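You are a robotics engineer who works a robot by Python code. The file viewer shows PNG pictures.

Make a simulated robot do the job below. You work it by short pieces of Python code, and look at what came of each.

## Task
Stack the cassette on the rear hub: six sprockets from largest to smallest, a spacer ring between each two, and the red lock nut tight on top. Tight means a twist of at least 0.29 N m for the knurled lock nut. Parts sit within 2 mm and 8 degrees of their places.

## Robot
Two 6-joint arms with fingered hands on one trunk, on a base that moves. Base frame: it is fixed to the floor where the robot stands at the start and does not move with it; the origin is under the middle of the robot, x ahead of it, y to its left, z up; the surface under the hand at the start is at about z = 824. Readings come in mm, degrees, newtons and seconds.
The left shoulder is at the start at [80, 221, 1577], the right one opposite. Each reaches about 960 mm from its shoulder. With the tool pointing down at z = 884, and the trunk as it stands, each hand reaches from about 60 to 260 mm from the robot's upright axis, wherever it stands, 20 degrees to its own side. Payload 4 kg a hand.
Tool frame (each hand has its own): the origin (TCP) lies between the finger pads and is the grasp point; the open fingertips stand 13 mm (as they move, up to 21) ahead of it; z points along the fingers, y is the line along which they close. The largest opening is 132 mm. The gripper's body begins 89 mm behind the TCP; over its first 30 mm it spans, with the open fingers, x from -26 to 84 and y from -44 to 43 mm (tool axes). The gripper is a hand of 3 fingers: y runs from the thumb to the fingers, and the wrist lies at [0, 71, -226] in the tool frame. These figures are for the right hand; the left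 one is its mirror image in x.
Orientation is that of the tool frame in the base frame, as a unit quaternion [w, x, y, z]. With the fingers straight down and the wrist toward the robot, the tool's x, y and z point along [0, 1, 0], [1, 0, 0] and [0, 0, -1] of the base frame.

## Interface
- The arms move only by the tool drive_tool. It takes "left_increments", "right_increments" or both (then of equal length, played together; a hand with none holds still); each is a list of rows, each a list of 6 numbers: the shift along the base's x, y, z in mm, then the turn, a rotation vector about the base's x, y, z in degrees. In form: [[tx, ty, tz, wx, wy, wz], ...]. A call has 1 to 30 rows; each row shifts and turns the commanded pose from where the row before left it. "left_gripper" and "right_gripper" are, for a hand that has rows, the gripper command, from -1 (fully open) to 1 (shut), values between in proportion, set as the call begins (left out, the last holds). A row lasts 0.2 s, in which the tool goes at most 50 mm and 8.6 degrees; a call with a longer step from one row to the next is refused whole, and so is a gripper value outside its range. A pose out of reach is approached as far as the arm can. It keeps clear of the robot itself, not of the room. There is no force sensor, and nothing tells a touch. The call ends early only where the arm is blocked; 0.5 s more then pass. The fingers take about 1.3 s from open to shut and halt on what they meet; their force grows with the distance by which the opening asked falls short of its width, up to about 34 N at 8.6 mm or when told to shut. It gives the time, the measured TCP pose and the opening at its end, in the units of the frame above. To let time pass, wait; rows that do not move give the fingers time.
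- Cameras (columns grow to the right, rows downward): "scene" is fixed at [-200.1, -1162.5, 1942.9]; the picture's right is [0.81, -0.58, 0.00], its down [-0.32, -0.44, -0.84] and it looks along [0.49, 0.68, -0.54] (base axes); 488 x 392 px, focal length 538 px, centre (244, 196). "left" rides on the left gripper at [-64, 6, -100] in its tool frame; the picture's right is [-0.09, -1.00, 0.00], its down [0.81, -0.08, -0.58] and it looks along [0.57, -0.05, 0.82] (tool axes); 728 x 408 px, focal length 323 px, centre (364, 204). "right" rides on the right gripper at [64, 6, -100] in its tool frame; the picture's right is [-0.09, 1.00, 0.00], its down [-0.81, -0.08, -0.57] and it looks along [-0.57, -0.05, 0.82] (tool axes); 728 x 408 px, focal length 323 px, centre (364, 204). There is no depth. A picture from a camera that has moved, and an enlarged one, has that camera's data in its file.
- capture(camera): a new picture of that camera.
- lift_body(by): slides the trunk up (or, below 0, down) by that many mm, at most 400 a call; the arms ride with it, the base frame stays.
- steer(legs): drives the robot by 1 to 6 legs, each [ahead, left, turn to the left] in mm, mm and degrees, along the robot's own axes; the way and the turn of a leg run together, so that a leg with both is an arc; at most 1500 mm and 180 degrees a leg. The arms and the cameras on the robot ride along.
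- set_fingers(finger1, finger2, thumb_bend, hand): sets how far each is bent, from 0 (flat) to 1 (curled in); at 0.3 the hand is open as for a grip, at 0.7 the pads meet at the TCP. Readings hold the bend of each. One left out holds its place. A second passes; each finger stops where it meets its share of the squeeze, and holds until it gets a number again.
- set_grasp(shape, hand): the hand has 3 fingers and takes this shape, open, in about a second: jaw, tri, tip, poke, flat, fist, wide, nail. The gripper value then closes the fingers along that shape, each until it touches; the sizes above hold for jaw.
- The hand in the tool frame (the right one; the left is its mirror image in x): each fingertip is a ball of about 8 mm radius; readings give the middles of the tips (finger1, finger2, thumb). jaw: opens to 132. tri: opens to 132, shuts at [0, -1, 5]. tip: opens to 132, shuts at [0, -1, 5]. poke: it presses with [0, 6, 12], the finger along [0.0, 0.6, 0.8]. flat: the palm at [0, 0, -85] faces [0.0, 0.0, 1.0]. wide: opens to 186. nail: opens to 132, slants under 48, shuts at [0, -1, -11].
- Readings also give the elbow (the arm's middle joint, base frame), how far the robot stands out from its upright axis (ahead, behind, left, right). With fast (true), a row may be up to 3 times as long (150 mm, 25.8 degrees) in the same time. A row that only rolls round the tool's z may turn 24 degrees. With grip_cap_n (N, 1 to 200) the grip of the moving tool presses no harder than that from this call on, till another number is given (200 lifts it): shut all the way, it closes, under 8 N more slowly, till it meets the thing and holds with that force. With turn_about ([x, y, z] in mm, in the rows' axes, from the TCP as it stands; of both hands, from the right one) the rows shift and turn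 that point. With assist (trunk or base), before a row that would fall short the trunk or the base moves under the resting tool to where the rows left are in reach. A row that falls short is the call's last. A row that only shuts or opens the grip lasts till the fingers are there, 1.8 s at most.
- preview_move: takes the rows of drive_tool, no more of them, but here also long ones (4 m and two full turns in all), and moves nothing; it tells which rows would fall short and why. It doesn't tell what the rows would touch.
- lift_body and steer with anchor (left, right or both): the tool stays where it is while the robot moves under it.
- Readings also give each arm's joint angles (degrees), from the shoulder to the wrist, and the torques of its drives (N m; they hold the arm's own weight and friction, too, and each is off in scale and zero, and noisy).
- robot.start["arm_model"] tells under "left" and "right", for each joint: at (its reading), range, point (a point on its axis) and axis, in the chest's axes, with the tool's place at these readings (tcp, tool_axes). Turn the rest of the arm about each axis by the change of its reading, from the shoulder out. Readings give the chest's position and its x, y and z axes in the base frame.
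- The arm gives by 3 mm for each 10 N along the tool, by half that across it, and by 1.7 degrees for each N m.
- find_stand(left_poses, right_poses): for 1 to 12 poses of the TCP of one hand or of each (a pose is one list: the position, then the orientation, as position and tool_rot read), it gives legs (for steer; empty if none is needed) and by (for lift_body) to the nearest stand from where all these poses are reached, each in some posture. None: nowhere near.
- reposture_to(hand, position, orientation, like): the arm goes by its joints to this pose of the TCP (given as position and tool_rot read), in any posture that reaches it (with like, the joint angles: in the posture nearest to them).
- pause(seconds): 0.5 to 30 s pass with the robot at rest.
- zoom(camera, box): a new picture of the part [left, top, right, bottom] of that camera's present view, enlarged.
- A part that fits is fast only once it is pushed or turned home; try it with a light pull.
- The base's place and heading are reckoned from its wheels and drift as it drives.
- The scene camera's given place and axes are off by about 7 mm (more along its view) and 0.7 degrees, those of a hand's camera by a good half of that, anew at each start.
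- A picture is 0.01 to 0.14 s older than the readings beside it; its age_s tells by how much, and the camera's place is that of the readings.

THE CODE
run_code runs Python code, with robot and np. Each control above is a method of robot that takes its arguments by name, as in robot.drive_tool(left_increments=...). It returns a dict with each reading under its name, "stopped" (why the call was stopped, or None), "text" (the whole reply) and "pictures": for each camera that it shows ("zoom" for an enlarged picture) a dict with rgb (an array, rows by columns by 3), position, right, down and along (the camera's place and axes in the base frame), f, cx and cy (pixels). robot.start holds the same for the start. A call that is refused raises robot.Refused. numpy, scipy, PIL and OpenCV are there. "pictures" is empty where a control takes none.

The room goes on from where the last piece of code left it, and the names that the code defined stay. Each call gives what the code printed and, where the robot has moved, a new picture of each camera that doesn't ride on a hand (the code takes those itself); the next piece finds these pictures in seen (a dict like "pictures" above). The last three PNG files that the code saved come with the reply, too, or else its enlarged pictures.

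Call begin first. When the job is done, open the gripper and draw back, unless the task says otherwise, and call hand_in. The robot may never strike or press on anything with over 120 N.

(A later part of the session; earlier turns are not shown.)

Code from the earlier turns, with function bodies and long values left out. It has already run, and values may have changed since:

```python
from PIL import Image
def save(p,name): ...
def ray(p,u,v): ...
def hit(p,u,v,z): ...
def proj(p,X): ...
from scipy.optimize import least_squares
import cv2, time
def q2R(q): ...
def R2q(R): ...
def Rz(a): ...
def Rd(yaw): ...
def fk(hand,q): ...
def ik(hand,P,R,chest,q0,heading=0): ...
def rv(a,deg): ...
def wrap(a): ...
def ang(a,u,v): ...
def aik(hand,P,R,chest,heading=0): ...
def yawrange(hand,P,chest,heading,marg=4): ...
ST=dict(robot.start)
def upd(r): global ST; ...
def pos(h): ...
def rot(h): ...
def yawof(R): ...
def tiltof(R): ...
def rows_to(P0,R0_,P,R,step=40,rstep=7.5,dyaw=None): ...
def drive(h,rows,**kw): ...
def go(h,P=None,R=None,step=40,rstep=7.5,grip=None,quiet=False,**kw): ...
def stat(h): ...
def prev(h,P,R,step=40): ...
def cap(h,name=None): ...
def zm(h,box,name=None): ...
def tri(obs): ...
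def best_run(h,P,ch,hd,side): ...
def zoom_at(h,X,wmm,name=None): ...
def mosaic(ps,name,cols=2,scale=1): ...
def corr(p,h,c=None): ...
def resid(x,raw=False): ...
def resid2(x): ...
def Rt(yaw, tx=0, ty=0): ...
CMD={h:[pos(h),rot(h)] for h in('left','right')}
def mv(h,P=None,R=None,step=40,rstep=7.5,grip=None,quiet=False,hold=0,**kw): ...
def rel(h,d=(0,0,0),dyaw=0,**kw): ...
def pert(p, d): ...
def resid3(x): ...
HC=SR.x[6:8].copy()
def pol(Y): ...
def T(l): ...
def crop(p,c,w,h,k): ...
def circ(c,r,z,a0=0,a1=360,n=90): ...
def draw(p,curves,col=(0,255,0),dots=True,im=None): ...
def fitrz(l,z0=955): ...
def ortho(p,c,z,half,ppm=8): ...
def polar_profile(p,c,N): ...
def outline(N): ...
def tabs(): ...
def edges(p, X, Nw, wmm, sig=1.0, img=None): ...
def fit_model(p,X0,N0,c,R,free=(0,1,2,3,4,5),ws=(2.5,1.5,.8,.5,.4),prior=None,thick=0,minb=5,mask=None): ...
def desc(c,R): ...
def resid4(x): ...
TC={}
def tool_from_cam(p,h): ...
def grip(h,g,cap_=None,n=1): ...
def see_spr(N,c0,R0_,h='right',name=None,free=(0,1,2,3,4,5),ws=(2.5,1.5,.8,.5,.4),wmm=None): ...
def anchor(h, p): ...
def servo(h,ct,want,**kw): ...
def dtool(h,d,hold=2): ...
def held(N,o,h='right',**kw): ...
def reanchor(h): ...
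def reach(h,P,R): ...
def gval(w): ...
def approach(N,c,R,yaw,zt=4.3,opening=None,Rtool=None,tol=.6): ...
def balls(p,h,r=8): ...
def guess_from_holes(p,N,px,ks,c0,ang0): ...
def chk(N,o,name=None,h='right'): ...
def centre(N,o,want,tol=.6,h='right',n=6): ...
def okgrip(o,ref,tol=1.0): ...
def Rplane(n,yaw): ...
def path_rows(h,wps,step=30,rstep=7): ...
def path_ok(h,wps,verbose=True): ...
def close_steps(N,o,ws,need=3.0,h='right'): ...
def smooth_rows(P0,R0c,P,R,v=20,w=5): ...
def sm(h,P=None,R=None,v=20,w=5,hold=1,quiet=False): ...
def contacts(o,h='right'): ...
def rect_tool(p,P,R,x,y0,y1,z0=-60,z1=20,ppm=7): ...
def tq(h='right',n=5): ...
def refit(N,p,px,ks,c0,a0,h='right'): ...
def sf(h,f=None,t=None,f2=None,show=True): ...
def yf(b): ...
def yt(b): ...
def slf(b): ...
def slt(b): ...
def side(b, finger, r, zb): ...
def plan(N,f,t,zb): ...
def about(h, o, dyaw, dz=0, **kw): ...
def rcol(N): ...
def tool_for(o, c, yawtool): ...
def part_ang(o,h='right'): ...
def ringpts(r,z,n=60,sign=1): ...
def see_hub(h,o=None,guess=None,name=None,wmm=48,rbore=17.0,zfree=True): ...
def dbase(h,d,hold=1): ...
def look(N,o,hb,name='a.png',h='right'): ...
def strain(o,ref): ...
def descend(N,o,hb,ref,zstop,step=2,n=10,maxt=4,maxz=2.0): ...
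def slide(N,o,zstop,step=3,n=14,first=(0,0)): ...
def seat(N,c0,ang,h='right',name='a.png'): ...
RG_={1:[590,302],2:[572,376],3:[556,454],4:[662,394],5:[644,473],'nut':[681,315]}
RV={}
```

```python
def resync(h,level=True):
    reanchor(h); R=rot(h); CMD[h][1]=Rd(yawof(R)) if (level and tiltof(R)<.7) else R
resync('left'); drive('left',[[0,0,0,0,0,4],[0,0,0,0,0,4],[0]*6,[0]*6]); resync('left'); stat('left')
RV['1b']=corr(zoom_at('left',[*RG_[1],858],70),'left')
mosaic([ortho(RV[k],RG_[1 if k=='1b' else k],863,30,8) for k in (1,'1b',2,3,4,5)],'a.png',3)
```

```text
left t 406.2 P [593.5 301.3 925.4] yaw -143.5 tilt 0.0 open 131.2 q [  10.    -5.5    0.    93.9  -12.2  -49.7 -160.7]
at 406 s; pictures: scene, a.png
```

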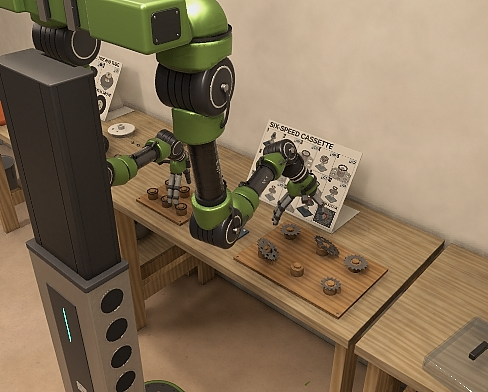

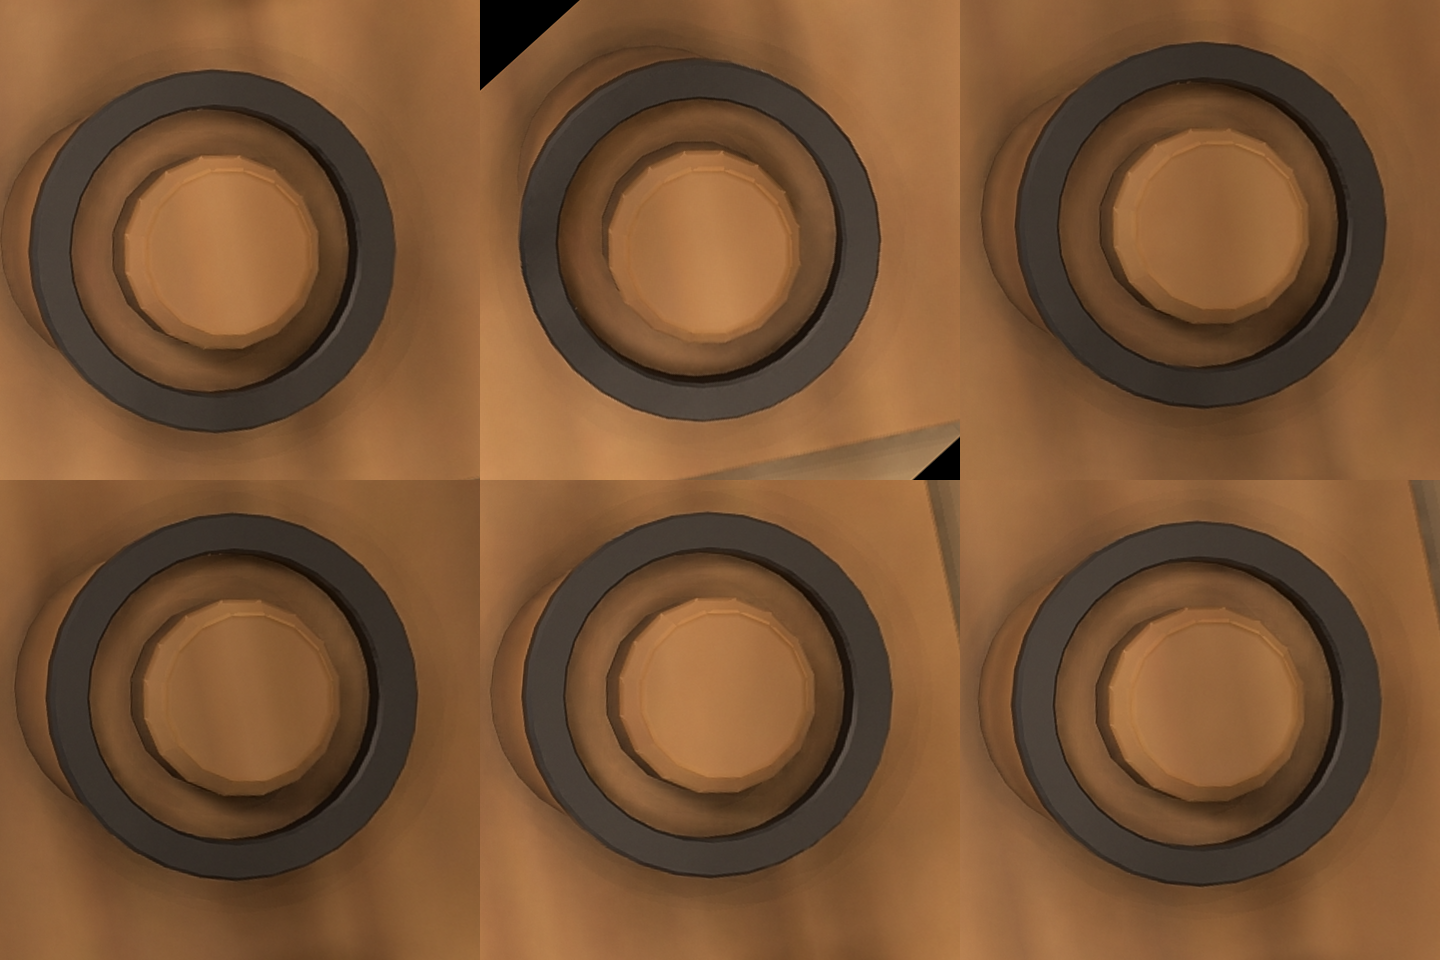

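```python
RING=dict(ro=22.4,ri=17.75,t=3.0)
def ring_model(p,c,R,D,n=72):
    out=[];Ns=[]
    v=R.T@(p['position']-c)
    for r,sg in ((D['ro'],1),(D['ri'],-1)):
        X,N_=ringpts(r,0,n,sg); f=((v-X)*N_).sum(1)/np.linalg.norm(v)
        X[f>0,2]=-D['t']; out.append(X); Ns.append(N_)
    return np.vstack(out),np.vstack(Ns)
def fit_ring(p,c,R,D=None,free=(0,1,2,3,4),ws=(2,1.2,.7,.4),prior=(3,3,3,4,4,4),mask=None):
    D=D or RING
    for w in (ws[:2],ws[2:]):
        X,N_=ring_model(p,c,R,D); c,R,inf=fit_model(p,X,N_,c,R,free=free,ws=w,prior=prior,mask=mask)
    return c,R,inf
g0={1:(586.9,300.6),'1b':(587.5,302),2:(572.3,377.9),3:(555.2,457),4:(660.6,397.1),5:(643.8,475.1)}
RP={}
for k,g in g0.items():
    p=RV[k]; c,R,inf=fit_ring(p,np.r_[g,863.8],np.eye(3),free=(0,1))
    X,N_=ring_model(p,c,R,RING); E,n_,b,ppm=edges(p,c+X,N_,.5)
    def f(x):
        X2=X.copy(); X2[:72,:2]*=x[2]/RING['ro']; X2[72:,:2]*=x[3]/RING['ri']; X2[:,2]*=x[4]/RING['t']
        return ((proj(p,np.r_[x[:2],863.8]+X2)-E)*n_).sum(1)/ppm
    s=least_squares(f,[*c[:2],22.4,17.75,3],loss='cauchy',f_scale=.1); print(k,s.x,inf); RP[k]=np.r_[s.x[:2],863.8]
```

```text
1 [586.51 300.63  22.53  17.73   2.23] {'n': 144, 'inl': 0.87, 'med': 0.076}
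1b [587.38 302.06  22.39  17.65   2.36] {'n': 144, 'inl': 0.99, 'med': 0.046}
2 [572.08 377.87  22.74  17.9    2.29] {'n': 144, 'inl': 0.4, 'med': 0.284}
3 [554.97 456.87  22.76  17.95   2.39] {'n': 144, 'inl': 0.52, 'med': 0.19}
4 [660.37 397.12  22.7   17.88   2.31] {'n': 144, 'inl': 0.41, 'med': 0.284}
5 [643.55 475.02  22.67  17.85   2.29] {'n': 144, 'inl': 0.44, 'med': 0.242}
at 406 s; pictures: none, as the robot has not moved
```

```python
RING=dict(ro=22.6,ri=17.8,t=2.3)
for k,pxs in ((1,[(360,33),(290,60),(430,58)]),(2,[(375,51),(310,75),(440,75)]),(4,[(385,39),(320,62),(450,62)])):
    print(k,[np.hypot(*(hit(RV[k],u,v,834.5)[:2]-RP[k][:2])).round(1) for u,v in pxs])
def plan_r(r,f,t,zb):
    a=side(f,True,r,zb); b=-side(t,False,r,zb); return (a+b)/2,a-b
for f,t in [(.50,.57),(.52,.59),(.53,.59),(.53,.60),(.54,.60),(.54,.61),(.55,.61),(.55,.62)]:
    print(f,t,round(yf(f),1),round(yt(t),1),'slants',round(slf(f)),round(slt(t)),[np.round(plan_r(22.6,f,t,zb),1).tolist() for zb in (5.5,2,0,-2,-5)],'peg',np.round(plan_r(20,f,t,5.5),1))
```

```text
1 [np.float64(19.9), np.float64(19.8), np.float64(20.3)]
2 [np.float64(20.1), np.float64(20.2), np.float64(19.5)]
4 [np.float64(20.2), np.float64(19.9), np.float64(20.2)]
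0.5 0.57 40.5 31.0 slants 36 24 [[6.7, 11.4], [7.0, 12.5], [7.3, 14.4], [7.6, 16.8], [8.0, 20.2]] peg [ 6.9 16.9]
0.52 0.59 37.1 27.7 slants 38 24 [[6.7, 4.8], [7.0, 5.8], [7.3, 7.9], [7.6, 10.3], [8.1, 14.0]] peg [ 6.8 10.3]
0.53 0.59 35.4 27.7 slants 39 24 [[5.8, 3.1], [6.1, 4.1], [6.5, 6.2], [6.8, 8.7], [7.4, 12.4]] peg [6.  8.6]
0.53 0.6 35.4 26.1 slants 39 24 [[6.6, 1.5], [6.9, 2.5], [7.3, 4.6], [7.6, 7.1], [8.2, 10.8]] peg [6.8 6.9]
0.54 0.6 33.7 26.1 slants 40 24 [[5.8, -0.2], [6.1, 0.8], [6.5, 2.9], [6.8, 5.5], [7.4, 9.3]] peg [5.9 5.3]
0.54 0.61 33.7 24.5 slants 40 24 [[6.6, -1.8], [6.9, -0.8], [7.3, 1.3], [7.7, 3.8], [8.2, 7.7]] peg [6.7 3.6]
0.55 0.61 32.0 24.5 slants 41 24 [[5.8, -3.5], [6.1, -2.5], [6.4, -0.4], [6.9, 2.2], [7.5, 6.2]] peg [5.9 1.9]
0.55 0.62 32.0 22.8 slants 41 24 [[6.6, -5.2], [6.9, -4.1], [7.2, -2.0], [7.7, 0.6], [8.3, 4.5]] peg [6.7 0.3]
at 406 s; pictures: none, as the robot has not moved
```

```python
def see_ring(c0,R0_=None,h='left',name=None,free=(0,1,2,3,4),D=None,ws=(2,1.2,.7,.4),wmm=66):
    D=D or RING; R0_=np.eye(3) if R0_ is None else R0_
    p=corr(zoom_at(h,c0,wmm),h); best=None
    for d in ([0,0],[2.5,0],[-2.5,0],[0,2.5],[0,-2.5]):
        c,R,inf=fit_ring(p,np.array(c0)+[*d,0],R0_,D,free=(0,1),ws=(2.5,1.5,1,.7))
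        c,R,inf=fit_ring(p,c,R,D,free=free,ws=(1.2,.8,.5,.35))
        if best is None or inf['inl']*inf['n']>best[2]['inl']*best[2]['n']: best=(c,R,inf)
        if inf['inl']>.8: break
    c,R,inf=best; Pt,Rt_=tool_from_cam(p,h); ct=Rt_.T@(c-Pt); Rtt=Rt_.T@R
    print('ring c',c.round(2),'tilt',np.degrees(R[:2,2]).round(1),inf,'| in tool',ct.round(2),'n',Rtt[:,2].round(3),'open',ST[h+'_opening'])
    if name: Image.fromarray(draw(p,[c+ring_model(p,c,R,D)[0]@R.T])).save(name)
    return dict(p=p,c=c,R=R,ct=ct,Rt=Rtt,inf=inf,tabs=False,rout=D['ro']+.5)
def held_ring(o,h='left',**kw):
    p=cap(h); Pt,Rt_=tool_from_cam(corr(p,h),h); return see_ring(Pt+Rt_@o['ct'],Rt_@o['Rt'],h=h,**kw)
def centre_ring(o,want,tol=.6,n=7,h='left',D=None):
    for k in range(n):
        e=o['ct']-np.array(want)
        if np.abs(e).max()<tol: break
        if e[2]>8: dtool(h,e/2,hold=0); dtool(h,e/2)
        else: dtool(h,e*.8)
        o=see_ring(o['c'],h=h,free=(0,1,2),D=D)
    return o
YL=-123
drive('left',[[0.]*6],grip_cap_n=5)
sf('left',.49,.56)
mv('left',RP[1]-Rd(YL)@[0,6.5,35],Rd(YL),hold=2)
o=see_ring(RP[1],free=(0,1,2))
dtool('left',o['ct']-[0,6.5,18]); o=see_ring(o['c'],free=(0,1,2))
o=centre_ring(o,[0,6.5,-7.5]); o=see_ring(o['c'],name='a.png')
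```

```text
sf 0.49 0.56 -> [0.36, 0.36, 0.32] [[-12.3, 63.7, 6.8], [11.8, 63.7, 7.5], [-0.4, -59.8, 8.8]] 109.3 407.9
left t 409.6 cmd [590.05 306.08 898.8 ] yaw -123.0 err [ 0.55 -2.88  2.4 ] [ 0.08 -0.14  0.23] open 83.3 q [   7.   -3.    0.   88.  -29.  -54. -131.]
ring c [588.12 300.09 865.14] tilt [0. 0.] {'n': 144, 'inl': 1.0, 'med': 0.027} | in tool [-0.15  4.31 36.6 ] n [ 0. -0. -1.] open 83.3
ring c [588.43 302.34 865.25] tilt [0. 0.] {'n': 144, 'inl': 0.99, 'med': 0.027} | in tool [ 0.    6.82 17.14] n [ 0. -0. -1.] open 75.5
ring c [588.14 300.85 863.03] tilt [0. 0.] {'n': 144, 'inl': 0.99, 'med': 0.028} | in tool [ 0.11  6.25 -7.92] n [ 0. -0. -1.] open 66.7
ring c [588.09 300.87 863.1 ] tilt [ 0.1 -0. ] {'n': 144, 'inl': 0.99, 'med': 0.03} | in tool [ 0.06  6.26 -8.  ] n [ 0. -0. -1.] open 66.7
at 412 s; pictures: scene, a.png
```

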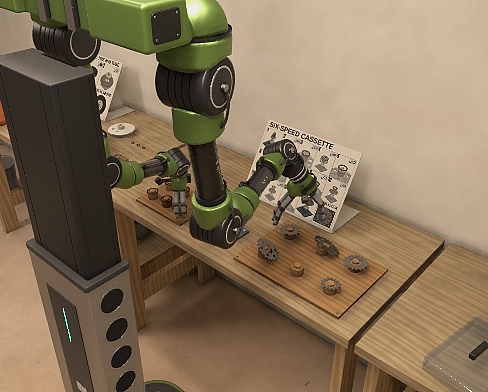

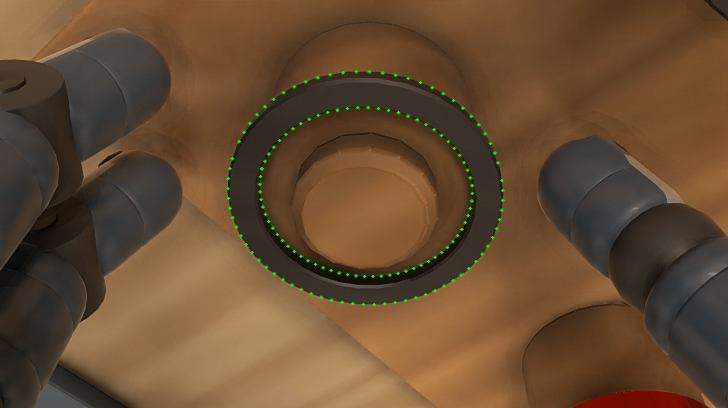

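```python
def settle(h,n=4,maxit=6,show=True):
    last=None
    for i in range(maxit):
        drive(h,[[0.]*6]*n); op=ST[h+'_opening']
        if last is not None and abs(op-last)<.3: break
        last=op
    if show: print('settled',ST[h+'_bend'],ST[h+'_fingertips'],ST[h+'_opening'],ST['t'])
sf('left',.55,.61); settle('left'); o=held_ring(o)
for k in range(6):
    dtool('left',[0,0,-2],hold=1); o=held_ring(o,name='a.png')
    if o['inf']['inl']<.6 or np.abs(o['Rt'][:2,2]).max()>.15 or o['ct'][2]>4: break
print(ST['left_fingertips'])
```

```text
sf 0.55 0.61 -> [0.53, 0.53, 0.61] [[-12.1, 36.2, 7.0], [12.1, 35.6, 6.7], [0.4, -23.7, 3.1]] 46.6 413.7
settled [0.55, 0.55, 0.61] [[-11.8, 33.3, 5.1], [12.6, 33.3, 5.4], [0.4, -23.7, 3.1]] 43.3 415.4
ring c [588.05 300.82 863.09] tilt [-0.1 -0.1] {'n': 144, 'inl': 0.96, 'med': 0.037} | in tool [ 0.2   6.25 -7.97] n [ 0.  0. -1.] open 43.3
ring c [588.3  299.17 866.53] tilt [-0.1 -0.1] {'n': 144, 'inl': 0.96, 'med': 0.033} | in tool [ 0.42  6.11 -6.77] n [ 0.  0. -1.] open 43.3
ring c [588.29 301.2  864.52] tilt [-1.6  0.6] {'n': 143, 'inl': 0.95, 'med': 0.031} | in tool [ 0.18  6.12 -4.91] n [-0.03  0.   -1.  ] open 43.3
ring c [587.61 301.66 868.01] tilt [-3.   1.4] {'n': 143, 'inl': 0.95, 'med': 0.044} | in tool [ 0.09  6.14 -4.79] n [-0.06  0.01 -1.  ] open 43.3
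ring c [587.53 300.72 871.08] tilt [-3.   1.6] {'n': 142, 'inl': 0.92, 'med': 0.051} | in tool [ 0.09  6.12 -4.78] n [-0.06  0.01 -1.  ] open 43.3
ring c [588.4  299.14 873.46] tilt [-3.2  1.6] {'n': 143, 'inl': 0.93, 'med': 0.052} | in tool [ 0.09  6.11 -4.76] n [-0.06  0.   -1.  ] open 43.3
ring c [588.58 301.82 875.43] tilt [-3.3  1.5] {'n': 142, 'inl': 0.94, 'med': 0.057} | in tool [ 0.1   6.13 -4.73] n [-0.06  0.01 -1.  ] open 43.3
[[-11.8, 33.3, 5.1], [12.6, 33.3, 5.4], [0.4, -23.7, 3.1]]
at 419 s; pictures: scene, a.png
```

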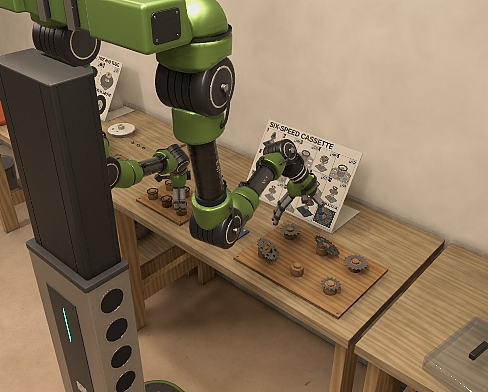

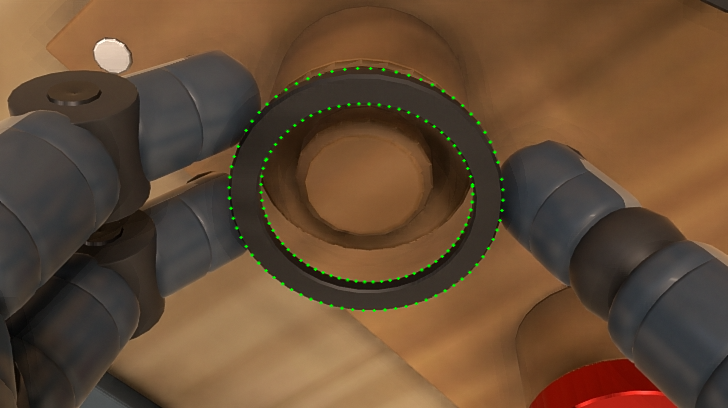

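```python
def ring_to_hub(o,yaw=YL):
    ref=o; reanchor('left'); c=CMD['left'][0]+CMD['left'][1]@o['ct']
    W1=tool_for(o,[c[0]+5,c[1]-10,1000],yaw); W2=tool_for(o,[*HC,1000],yaw); W3=tool_for(o,[*HC,980],yaw)
    W0=(CMD['left'][0]+[0,0,20],CMD['left'][1])
    assert path_ok('left',[W0,W1,W2,W3])>3
    sm('left',*W0,v=10,quiet=True); sm('left',*W1,v=25,quiet=True); o=held_ring(o); assert okgrip(o,ref)
    sm('left',*W2,v=25); sm('left',*W3,v=10); o=held_ring(o,name='a.png'); assert okgrip(o,ref)
    return o
o=ring_to_hub(o)
hb=see_hub('left',o,name='b.png',rbore=17.8,wmm=56)
```

```text
worst margin 31.0 [ -21.    7.    0.   91.  -37.  -84. -116.]
ring c [592.78 290.11 999.59] tilt [ 0.1 -0.3] {'n': 144, 'inl': 0.97, 'med': 0.034} | in tool [ 0.08  6.12 -4.87] n [-0.05  0.01 -1.  ] open 43.3
left t 427.3 cmd [663.73 126.55 995.24] yaw -123.0 err [-0.23 -1.15  0.26] [ 0.22 -0.03  0.22] open 43.3 q [ -22.    6.    0.   92.  -38.  -84. -115.]
left t 428.8 cmd [663.73 126.55 975.24] yaw -123.0 err [-2.23 -2.45  0.26] [ 0.22 -0.03  0.22] open 43.3 q [ -22.    6.    0.   89.  -38.  -82. -113.]
ring c [659.4  120.39 980.23] tilt [ 0.3 -0.3] {'n': 142, 'inl': 0.92, 'med': 0.037} | in tool [ 0.08  6.09 -4.9 ] n [-0.05  0.   -1.  ] open 43.3
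hub fixed-z [662.61 120.67   0.  ] free-z [661.76 121.18   1.6 ] {'n': 92, 'inl': 0.99, 'med': 0.043} | part->hub [2.36 0.8 ] (fixed-z [3.21 0.29]) part top z 978.6 ang 0.1 tilt [ 0.3 -0.3]
at 429 s; pictures: scene, a.png, b.png
```

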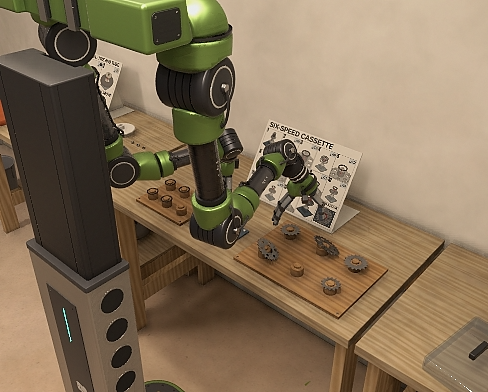

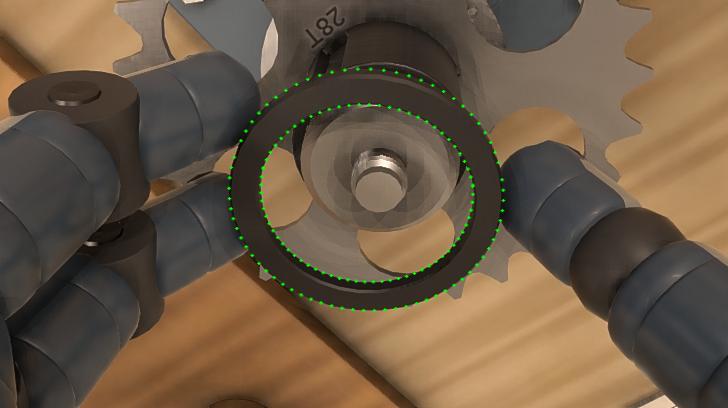

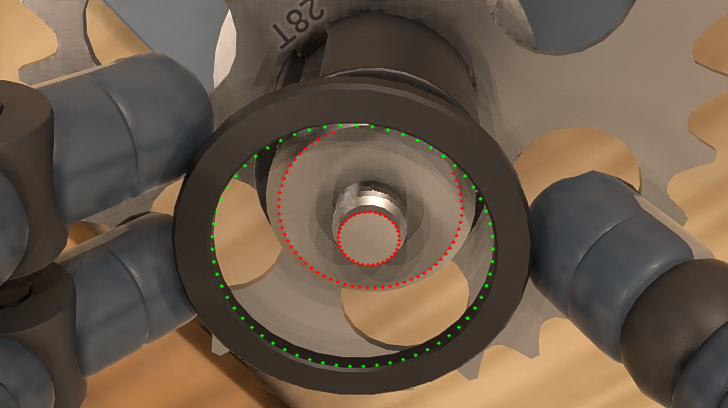

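```python
def look_ring(o,hb,name='a.png',h='left'):
    o=held_ring(o,h=h); hb=see_hub(h,o,guess=hb['c2']*[1,1,0],name=name,rbore=17.8,wmm=56); return o,hb
ref=o
for ztop in (972,966,961,959):
    e=hb['e']; dbase('left',[e[0]*.85,e[1]*.85,ztop-hb['dz']],hold=2); o,hb=look_ring(o,hb)
    if not okgrip(o,ref): print('moved in hand'); break
```

```text
ring c [662.1  120.82 973.24] tilt [-0.2 -0.1] {'n': 142, 'inl': 0.91, 'med': 0.053} | in tool [ 0.02  6.1  -4.81] n [-0.06  0.01 -1.  ] open 43.3
hub fixed-z [662.73 120.84   0.  ] free-z [661.76 121.48   1.87] {'n': 107, 'inl': 1.0, 'med': 0.048} | part->hub [-0.34  0.66] (fixed-z [0.63 0.01]) part top z 971.4 ang 0.1 tilt [-0.2 -0.1]
ring c [661.91 122.01 968.11] tilt [-0.4 -0.2] {'n': 134, 'inl': 0.96, 'med': 0.06} | in tool [ 0.04  6.13 -4.77] n [-0.06  0.01 -1.  ] open 43.3
hub fixed-z [663.86 120.77   0.  ] free-z [662.38 121.74   2.58] {'n': 108, 'inl': 0.99, 'med': 0.032} | part->hub [ 0.47 -0.28] (fixed-z [ 1.94 -1.24]) part top z 965.5 ang 0.0 tilt [-0.4 -0.2]
ring c [664.42 120.5  962.26] tilt [ 1.2 -2. ] {'n': 136, 'inl': 0.82, 'med': 0.058} | in tool [ 0.83  6.27 -4.61] n [-0.02  0.02 -1.  ] open 43.3
hub fixed-z [664.11 121.58   0.  ] free-z [663.26 122.14   1.45] {'n': 107, 'inl': 0.99, 'med': 0.036} | part->hub [-1.16  1.63] (fixed-z [-0.31  1.08]) part top z 960.8 ang 0.1 tilt [ 1.2 -2. ]
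ring c [660.09 121.61 959.72] tilt [-0.2 -0.3] {'n': 135, 'inl': 0.86, 'med': 0.082} | in tool [-0.    6.12 -4.81] n [-0.06  0.01 -1.  ] open 43.3
hub fixed-z [662.04 120.16   0.  ] free-z [661.1  120.78   1.56] {'n': 108, 'inl': 0.92, 'med': 0.049} | part->hub [ 1.   -0.82] (fixed-z [ 1.95 -1.45]) part top z 958.2 ang 0.1 tilt [-0.2 -0.3]
at 432 s; pictures: scene, a.png
```

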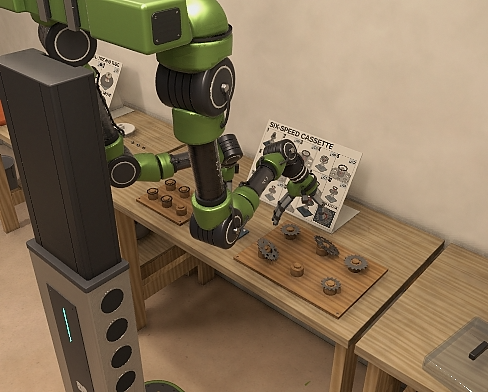

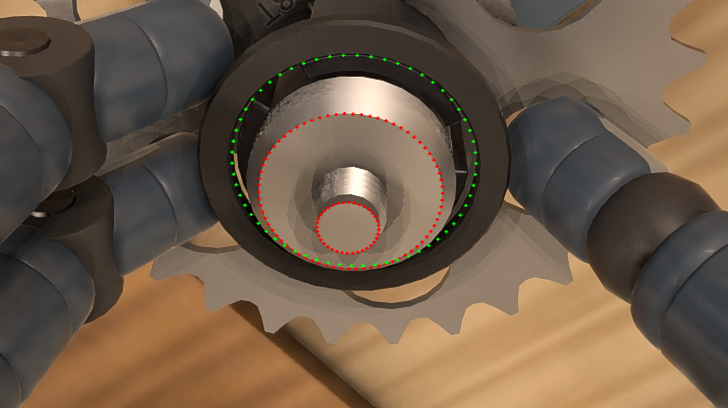

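```python
def track_ring(o,h='left',D=None,name=None):
    D=D or RING
    p=cap(h); Pt,Rt_=tool_from_cam(corr(p,h),h); p=corr(zoom_at(h,Pt+Rt_@o['ct'],60),h); Pt,Rt_=tool_from_cam(p,h)
    c0=Pt+Rt_@o['ct']; R0_=Rt_@o['Rt']
    def mask(X0,X):
        # leave out points that the hub hides or that have the dark splines behind them
        d=X-p['position']; m=np.ones(len(X),bool)
        for z in np.arange(930,964,2.):
            Y=X+d*((z-X[:,2])/d[:,2])[:,None]; m&=np.linalg.norm(Y[:,:2]-HC,axis=1)>(19.0 if z<955 else 16)
        return m
    res=[]
    for ws in ((.5,.4,.35,.3),(1.2,.8,.5,.3),(2.5,1.5,.7,.3)):
        c,R,inf=fit_ring(p,c0,R0_,D,ws=ws,mask=mask,prior=(1,1,1,2,2,2)); res.append((inf['inl']*inf['n'],c,R,inf))
    k=0
    for i in (1,2):
        if res[i][0]>res[k][0]+3: k=i
    _,c,R,inf=res[k]; ct=Rt_.T@(c-Pt); Rtt=Rt_.T@R
    print('ring c',c.round(2),'tilt',np.degrees(R[:2,2]).round(1),inf,k,'| in tool',ct.round(2),'n',Rtt[:,2].round(3))
    if name:
        X=ring_model(p,c,R,D)[0]; Xw=c+X@R.T; Image.fromarray(draw(p,[Xw[mask(X,Xw)]])).save(name)
    return dict(p=p,c=c,R=R,ct=ct,Rt=Rtt,inf=inf,tabs=False,rout=D['ro']+.5)
def ring_down(o,hb,ref,zstop,n=8,step=1.5):
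    for k in range(n):
        e=hb['e']; dz,dt=strain(o,ref)
        down=0 if (np.linalg.norm(e)>.7 and hb['dz']>955) or dz<-1.5 else -step
        dbase('left',[e[0]*.7,e[1]*.7,down],hold=2); o=track_ring(o,name='b.png'); dz,dt=strain(o,ref)
        hb=see_hub('left',ref if (abs(dz)<.35 and dt<2) else o,guess=hb['c2']*[1,1,0],name='a.png',rbore=17.8,wmm=56); print('     strain %.2f %.1f'%(dz,dt))
        if hb['dz']<zstop or dz<-2.5 or dt>8 or o['inf']['inl']<.5: break
    return o,hb
o,hb=ring_down(o,hb,ref,952)
```

```text
ring c [662.33 122.13 960.56] tilt [ 0.3 -0.3] {'n': 76, 'inl': 0.93, 'med': 0.038} 0 | in tool [ 0.17  6.04 -4.77] n [-0.05  0.   -1.  ]
hub fixed-z [663.39 120.37   0.  ] free-z [662.07 121.25   2.18] {'n': 107, 'inl': 0.93, 'med': 0.047} | part->hub [-0.17 -0.88] (fixed-z [ 1.15 -1.76]) part top z 958.5 ang 0.1 tilt [ 0.3 -0.2]
     strain 0.13 0.0
ring c [660.34 120.15 961.98] tilt [ 0.4 -0.2] {'n': 79, 'inl': 0.89, 'med': 0.049} 0 | in tool [ 0.1   6.07 -4.85] n [-0.05  0.   -1.  ]
hub fixed-z [662.99 119.     0.  ] free-z [661.18 120.25   3.06] {'n': 108, 'inl': 0.94, 'med': 0.046} | part->hub [0.87 0.11] (fixed-z [ 2.69 -1.14]) part top z 959.0 ang 0.1 tilt [ 0.3 -0.3]
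     strain 0.05 0.1
ring c [661.85 121.93 959.41] tilt [ 0.4 -0.4] {'n': 68, 'inl': 0.97, 'med': 0.036} 0 | in tool [ 0.13  6.06 -4.81] n [-0.05  0.01 -1.  ]
hub fixed-z [662.3  121.49   0.  ] free-z [661.54 122.     1.32] {'n': 108, 'inl': 0.89, 'med': 0.045} | part->hub [-0.25  0.08] (fixed-z [ 0.52 -0.43]) part top z 958.2 ang 0.1 tilt [ 0.4 -0.4]
     strain 0.10 0.1
ring c [663.37 121.93 958.65] tilt [1.9 0.2] {'n': 68, 'inl': 0.96, 'med': 0.044} 1 | in tool [ 0.88  5.75 -4.14] n [-0.03 -0.02 -1.  ]
hub fixed-z [664.3 121.2   0. ] free-z [662.57 122.37   3.01] {'n': 107, 'inl': 0.91, 'med': 0.058} | part->hub [-0.81  0.44] (fixed-z [ 0.93 -0.73]) part top z 955.6 ang 0.1 tilt [1.9 0.2]
     strain 0.77 1.6
ring c [663.06 121.98 958.59] tilt [1.8 0.2] {'n': 67, 'inl': 0.93, 'med': 0.041} 0 | in tool [ 0.79  5.76 -4.19] n [-0.04 -0.02 -1.  ]
hub fixed-z [664.2  121.14   0.  ] free-z [662.46 122.36   3.08] {'n': 108, 'inl': 0.9, 'med': 0.061} | part->hub [-0.61  0.38] (fixed-z [ 1.14 -0.85]) part top z 955.5 ang 0.1 tilt [1.8 0.2]
     strain 0.72 1.5
ring c [662.3  122.09 958.85] tilt [0.8 1. ] {'n': 69, 'inl': 0.96, 'med': 0.031} 0 | in tool [ 0.87  5.79 -4.03] n [-0.06 -0.02 -1.  ]
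hub fixed-z [664.12 119.94   0.  ] free-z [662.24 121.26   3.23] {'n': 107, 'inl': 0.91, 'med': 0.054} | part->hub [-0.05 -0.83] (fixed-z [ 1.82 -2.15]) part top z 955.6 ang 0.0 tilt [0.8 1. ]
     strain 0.87 1.3
ring c [662.31 122.09 958.84] tilt [0.9 0.9] {'n': 69, 'inl': 0.96, 'med': 0.039} 0 | in tool [ 0.89  5.79 -4.03] n [-0.05 -0.02 -1.  ]
hub fixed-z [664.06 120.02   0.  ] free-z [662.25 121.3    3.2 ] {'n': 107, 'inl': 0.9, 'med': 0.054} | part->hub [-0.06 -0.79] (fixed-z [ 1.75 -2.08]) part top z 955.6 ang 0.0 tilt [0.9 0.9]
     strain 0.88 1.2
ring c [661.98 120.45 959.56] tilt [1.6 0.5] {'n': 69, 'inl': 0.87, 'med': 0.06} 0 | in tool [ 1.    5.81 -4.18] n [-0.04 -0.02 -1.  ]
hub fixed-z [663.44 119.1    0.  ] free-z [661.51 120.47   3.23] {'n': 107, 'inl': 0.89, 'med': 0.041} | part->hub [-0.46  0.02] (fixed-z [ 1.47 -1.35]) part top z 956.3 ang 0.0 tilt [1.6 0.5]
     strain 0.73 1.5
at 437 s; pictures: scene, b.png, a.png
```

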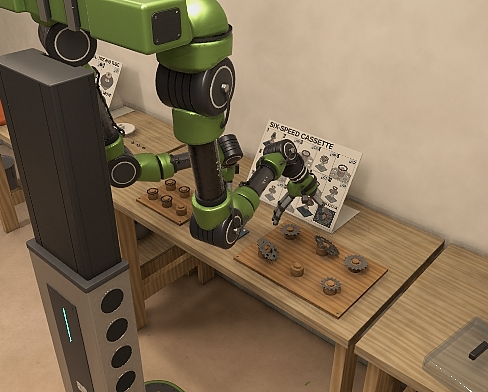

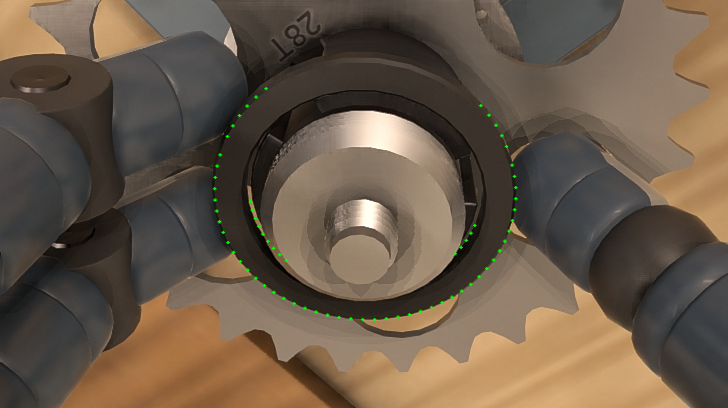

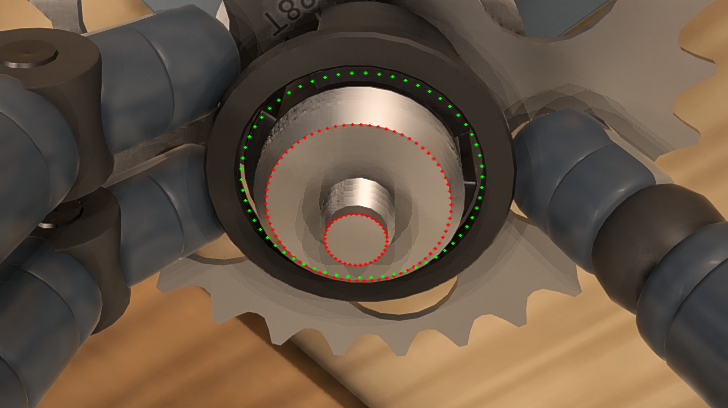

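```python
def ring_state(ref,name='a.png',h='left',D=None):
    D=D or RING
    p=cap(h); Pt,Rt_=tool_from_cam(corr(p,h),h); p=corr(zoom_at(h,Pt+Rt_@ref['ct'],56),h); Pt,Rt_=tool_from_cam(p,h)
    c0=Pt+Rt_@ref['ct']; R0_=Rt_@ref['Rt']
    X,N_=ring_model(p,c0,R0_,D); Xw=c0+X@R0_.T; E,n_,b,ppm=edges(p,Xw,N_@R0_.T,1.0)
    r=((E-proj(p,Xw))*n_).sum(1)/ppm; good=b>8
    frac=float((np.abs(r[good])<.2).mean()); print('as carried: centre',c0.round(1),'match %.2f of %d'%(frac,good.sum()))
    Image.fromarray(draw(p,[Xw])).save(name); return frac,c0,p
dbase('left',[0,0,-3],hold=2); fr,c0,p=ring_state(ref)
```

```text
as carried: centre [660.9 121.4 956.3] match 0.50 of 124
at 438 s; pictures: scene, a.png
```

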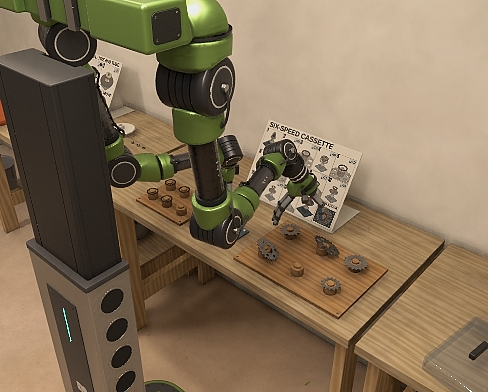

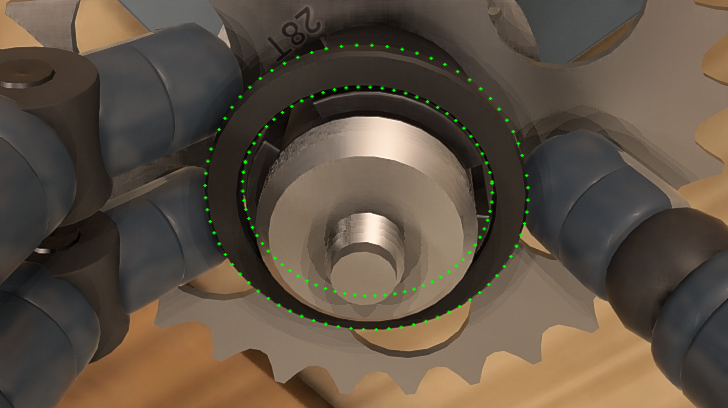

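```python
dbase('left',[0,0,-3],hold=1); fr,c0,p=ring_state(ref,'a.png')
dbase('left',[0,0,950.8-c0[2]],hold=1); fr,c0,p=ring_state(ref,'b.png')
```

```text
as carried: centre [660.5 119.9 953.7] match 0.28 of 113
as carried: centre [660.6 120.  950.5] match 0.15 of 75
at 439 s; pictures: scene, a.png, b.png
```

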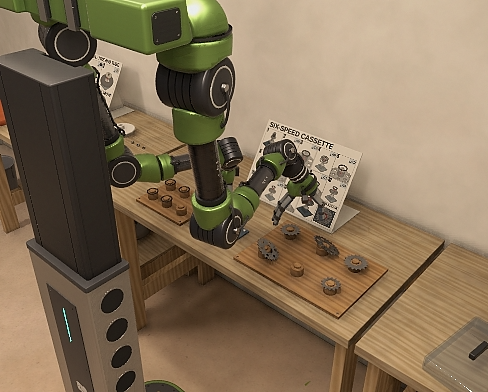

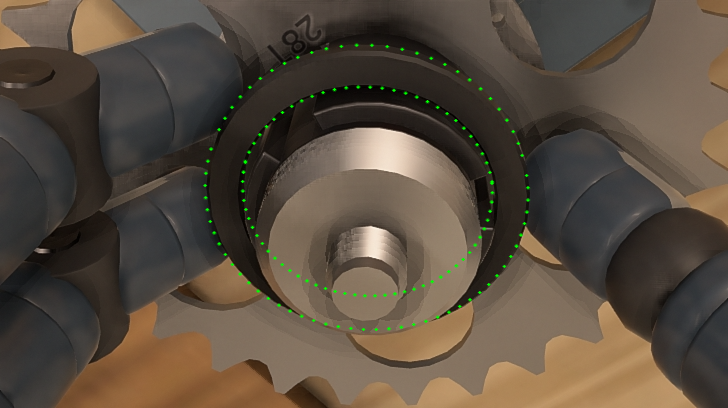

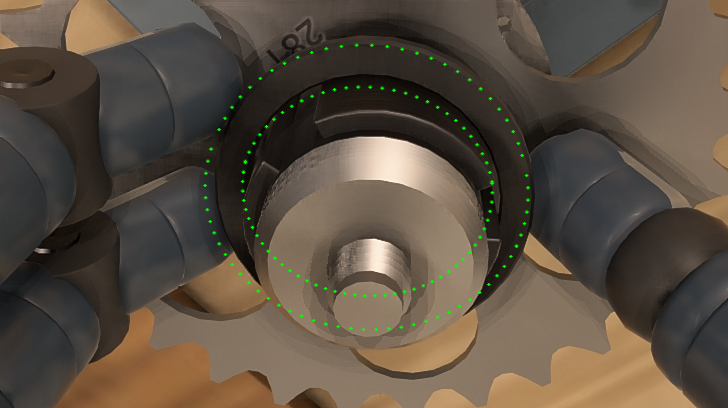

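```python
sf('left',.53,.59); settle('left',n=3); sf('left',.49,.55); settle('left',n=3)
reanchor('left'); rel('left',[0,0,45],step=12,hold=1)
p=corr(zoom_at('left',np.r_[HC,942],70,'a.png'),'left')
z=zm('scene',[195,180,255,250],'b.png')
```

```text
sf 0.53 0.59 -> [0.53, 0.53, 0.59] [[-11.7, 35.6, 4.5], [11.8, 36.8, 5.5], [-0.1, -27.4, 3.9]] 48.7 440.2
settled [0.53, 0.53, 0.59] [[-11.7, 35.6, 4.5], [11.8, 36.8, 5.5], [-0.1, -27.4, 3.9]] 48.7 441.6
sf 0.49 0.55 -> [0.49, 0.49, 0.55] [[-12.6, 41.6, 4.5], [12.8, 42.3, 5.1], [-1.0, -32.8, 3.8]] 61.4 442.5
settled [0.49, 0.49, 0.55] [[-12.6, 41.6, 4.5], [12.8, 42.3, 5.1], [-0.3, -33.8, 4.7]] 61.6 443.9
left t 445.2 cmd [663.49 125.22 990.8 ] yaw -123.0 err [ 0.11  1.18 -0.2 ] [ 0.26 -0.28  0.33] open 61.6 q [ -21.    6.    0.   92.  -38.  -84. -115.]
at 445 s; pictures: scene, a.png, b.png
```

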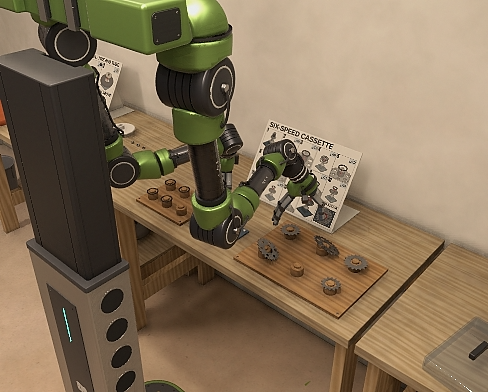

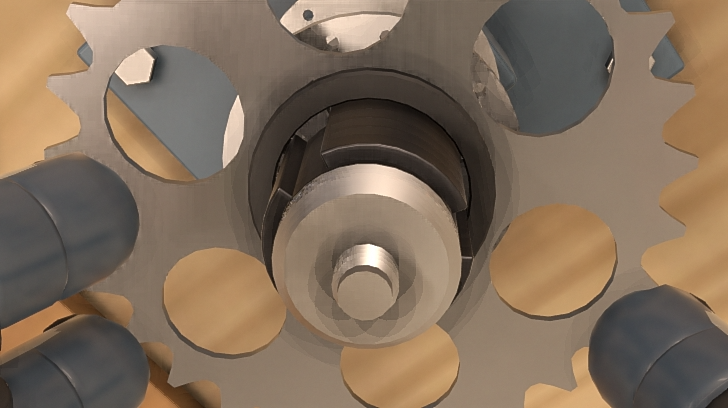

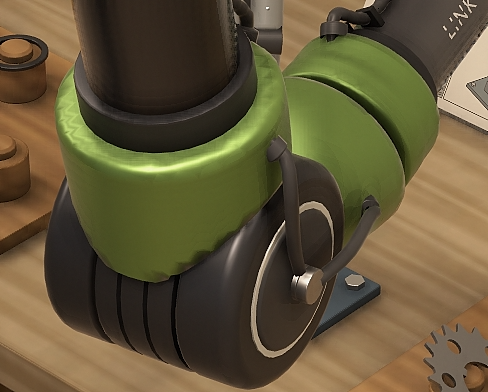

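```python
def watch_pose(yaw=-120,tilt=45,dist=235,zc=962):
    R=Rt(yaw,0,tilt); d=np.array([np.cos(np.radians(yaw+90)),np.sin(np.radians(yaw+90)),0])
    return np.r_[HC,zc]-d*dist-R@TC['left'][0],R
def side_view(name='a.png',zc=962,wmm=60,zt=945):
    Pw,Rw=watch_pose(zc=zc); W0=(np.array([Pw[0]+10,Pw[1]-5,1010]),Rt(-120,0,20))
    up=(np.r_[CMD['left'][0][:2],max(CMD['left'][0][2],1005)],CMD['left'][1])
    assert path_ok('left',[up,W0,(Pw,Rw)])>3
    mv('left',*up,quiet=True); mv('left',*W0,quiet=True); mv('left',Pw,Rw,hold=2)
    return side_shot(name,wmm,zt)
def side_shot(name='a.png',wmm=60,zt=945):
    p=corr(zoom_at('left',np.r_[HC,zt],wmm),'left')
    # upright rectified view on the plane through the hub axis
    d=np.r_[HC,0]-p['position']; d[2]=0; d/=np.linalg.norm(d); s=np.array([d[1],-d[0],0]); ppm=12
    us=np.arange(-62,62,1/ppm); zs=np.arange(976,914,-1/ppm); U_,Z_=np.meshgrid(us,zs)
    Q_=proj(p,np.r_[HC,0]+U_[...,None]*s+Z_[...,None]*np.array([0,0,1.]))-.5
    im=cv2.remap(p['rgb'],Q_[...,0].astype('f4'),Q_[...,1].astype('f4'),cv2.INTER_CUBIC)
    for z in range(920,976,5):
        y=int((976-z)*ppm); cv2.line(im,(0,y),(40,y),(0,255,0),1); cv2.putText(im,str(z),(42,y+4),0,.45,(0,120,0))
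        for x in (int((62-24)*ppm),int((62+24)*ppm)): cv2.line(im,(x-5,y),(x+5,y),(0,255,0),1)
    Image.fromarray(im).save(name); return p
print(watch_pose())
ps=side_view()
```

```text
(array([563.24, 184.9 , 936.64]), array([[ 0.61, -0.5 ,  0.61],
       [-0.35, -0.87, -0.35],
       [ 0.71,  0.  , -0.71]]))
worst margin 29.8 [ -21.    7.    0.   93.  -37.  -85. -117.]
left t 448.8 cmd [563.24 184.9  936.64] yaw -120.0 err [3.46 1.   0.06] [ 0.   -0.12  0.54] open 61.6 q [  11.  -26.    0.  101.    6.  -18. -130.]
at 449 s; pictures: scene, a.png
```

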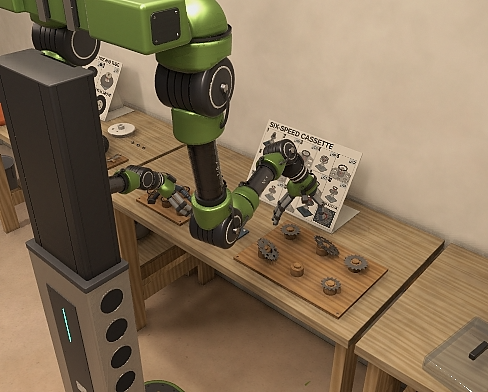

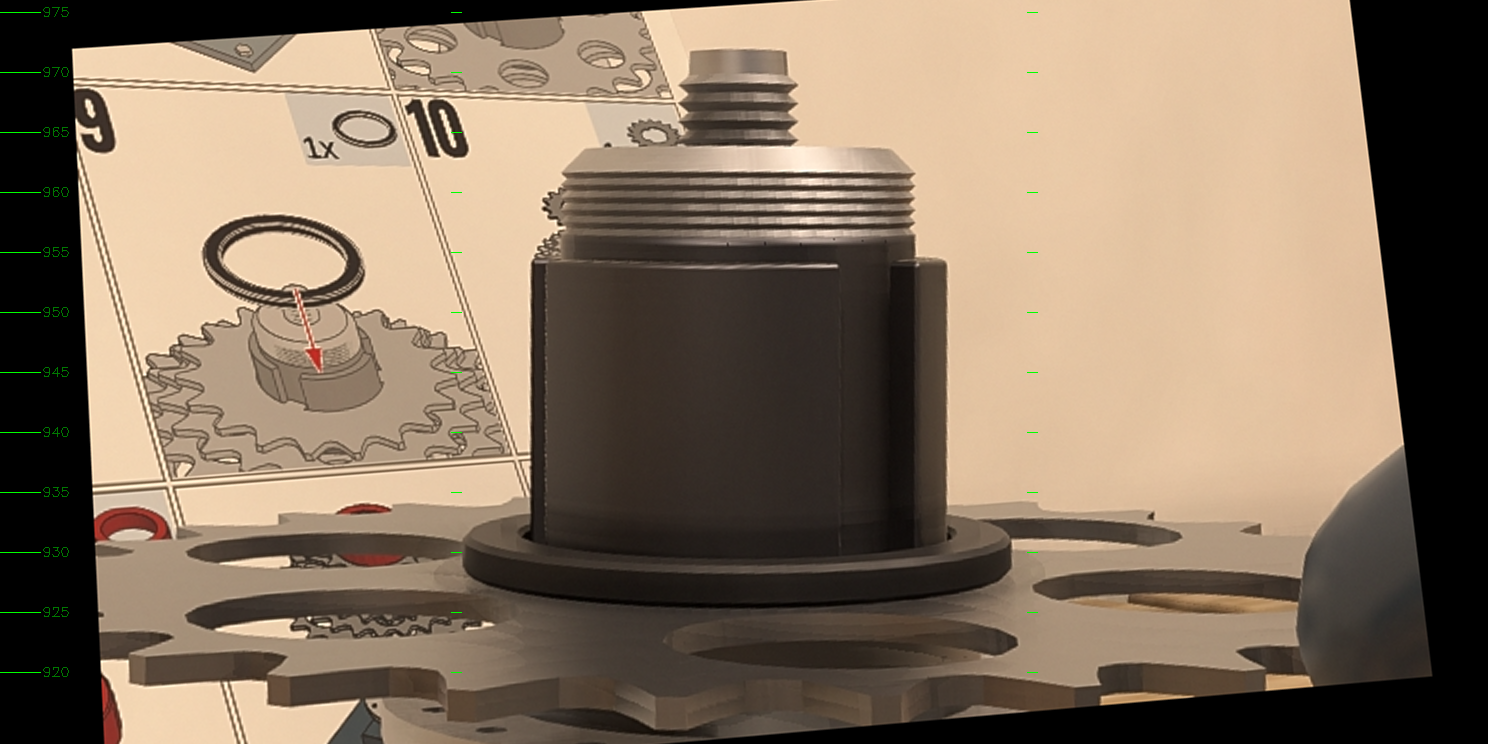

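```python
mv('left',[573,180,1010],Rt(-120,0,20),quiet=True); mv('left',[575,370,960],Rd(YL))
reanchor('right')
mv('right',[720,-200,960],Rd(150),quiet=True); mv('right',[700,-215,915],Rt(150,0,-25),hold=2)
pp1=corr(zoom_at('right',[708.6,-205.7,855],70),'right')
mv('right',[708,-206,915],Rd(110),hold=2)
pp2=corr(zoom_at('right',[708.6,-205.7,855],70),'right')
ims=[draw(p,[circ([708.6,-205.7],12,868,n=40),circ([708.6,-205.7],20,860,n=60),circ([708.6,-205.7],20,833.5,n=60)]) for p in (pp1,pp2)]
mosaic(ims,'a.png')
```

```text
left t 451.9 cmd [575. 370. 960.] yaw -123.0 err [1.6 2.9 1.7] [0.25 0.04 0.23] open 61.6 q [  18.   -2.    0.   96.  -21.  -59. -147.]
right t 454.2 cmd [ 700. -215.  915.] yaw 150.0 err [ 1.   1.4 -0.8] [0.14 0.12 0.15] open 129.9 q [   4.  -13.    0.   95.  -14.  -38. -125.]
right t 456.6 cmd [ 708. -206.  915.] yaw 110.0 err [2.8 1.1 0.6] [ 0.15 -0.21 -0.19] open 129.9 q [-12.   5.   0.  80. -40. -89. -84.]
at 457 s; pictures: scene, a.png
```

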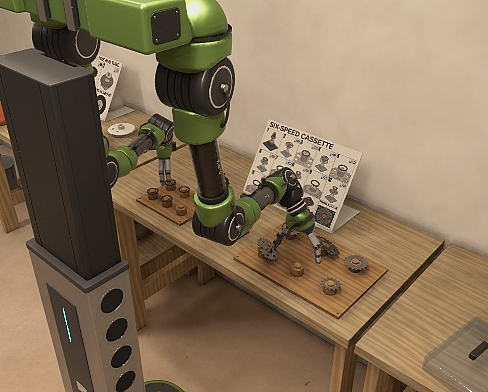

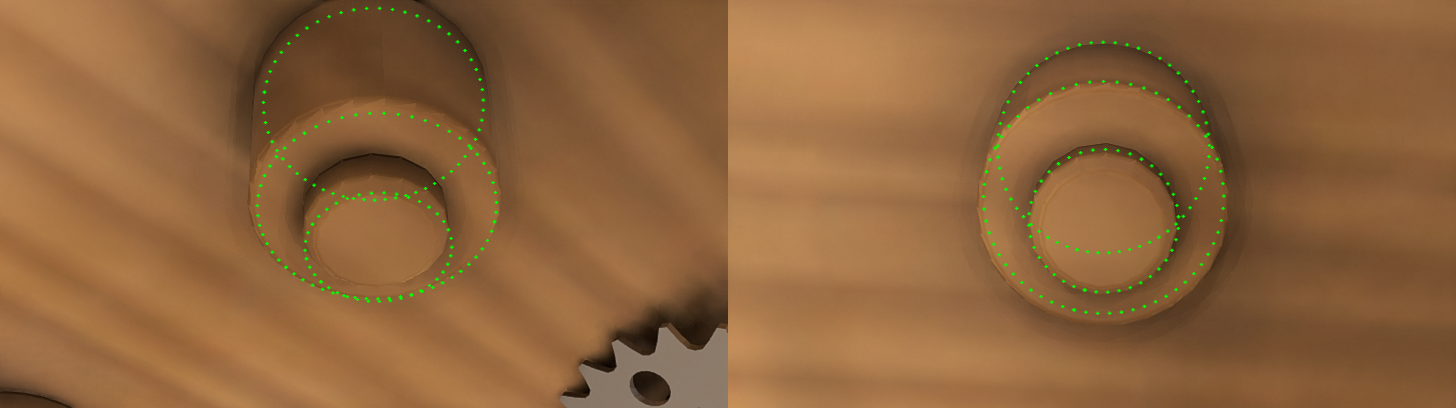

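```python
rel('right',[10,0,50])
r=upd(robot.set_grasp(shape='poke',hand='right')); settle('right')
cap('right','a.png'); z=zm('scene',[265,185,345,265],'b.png')
```

```text
right t 457.5 cmd [ 718. -206.  965.] yaw 110.0 err [ 0.7  3.1 -0.3] [ 0.15 -0.21 -0.19] open 129.9 q [-11.   5.   0.  88. -40. -95. -90.]
settled [0.74, 0.74, 0.77] [[11.8, 14.9, -22.8], [-11.8, 15.3, -22.5], [-0.7, 27.5, -14.8]] 0.0 461.0
at 461 s; pictures: scene, a.png, b.png
```

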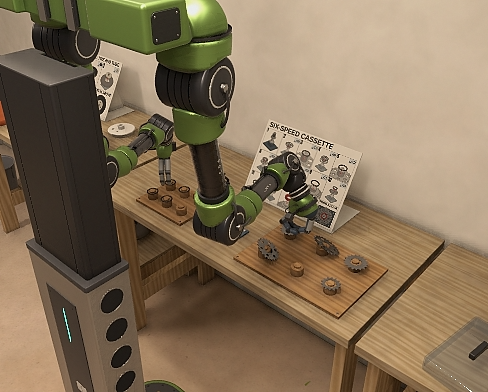

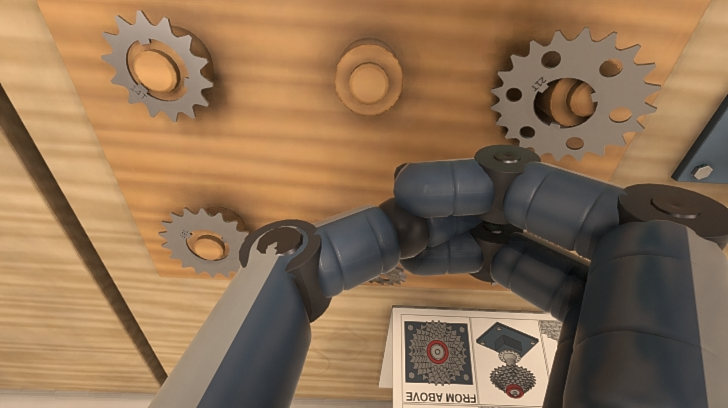

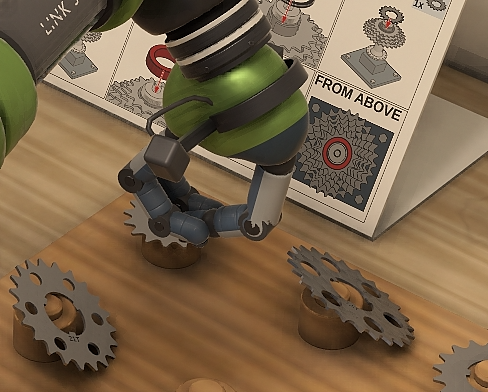

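```python
r=upd(robot.set_grasp(shape='jaw',hand='right')); settle('right'); print(ST['right_shape'])
sf('right',f=.52,f2=0.0,t=0.0); settle('right')
cap('right','a.png'); z=zm('scene',[255,180,355,270],'b.png')
```

```text
settled [0.3, 0.3, 0.3] [[12.9, 72.5, 4.8], [-12.2, 72.5, 5.0], [0.8, -74.9, 3.6]] 131.5 463.7
jaw
sf 0.52 0.0 -> [0.41, 0.0, 0.09] [[11.6, 54.1, 8.3], [-12.4, 103.1, -13.2], [-0.2, -103.7, -15.0]] 145.7 465.1
settled [0.52, 0.0, 0.09] [[11.9, 38.8, 5.8], [-12.4, 103.1, -13.2], [-0.2, -103.7, -15.0]] 128.7 468.4
at 468 s; pictures: scene, a.png, b.png
```

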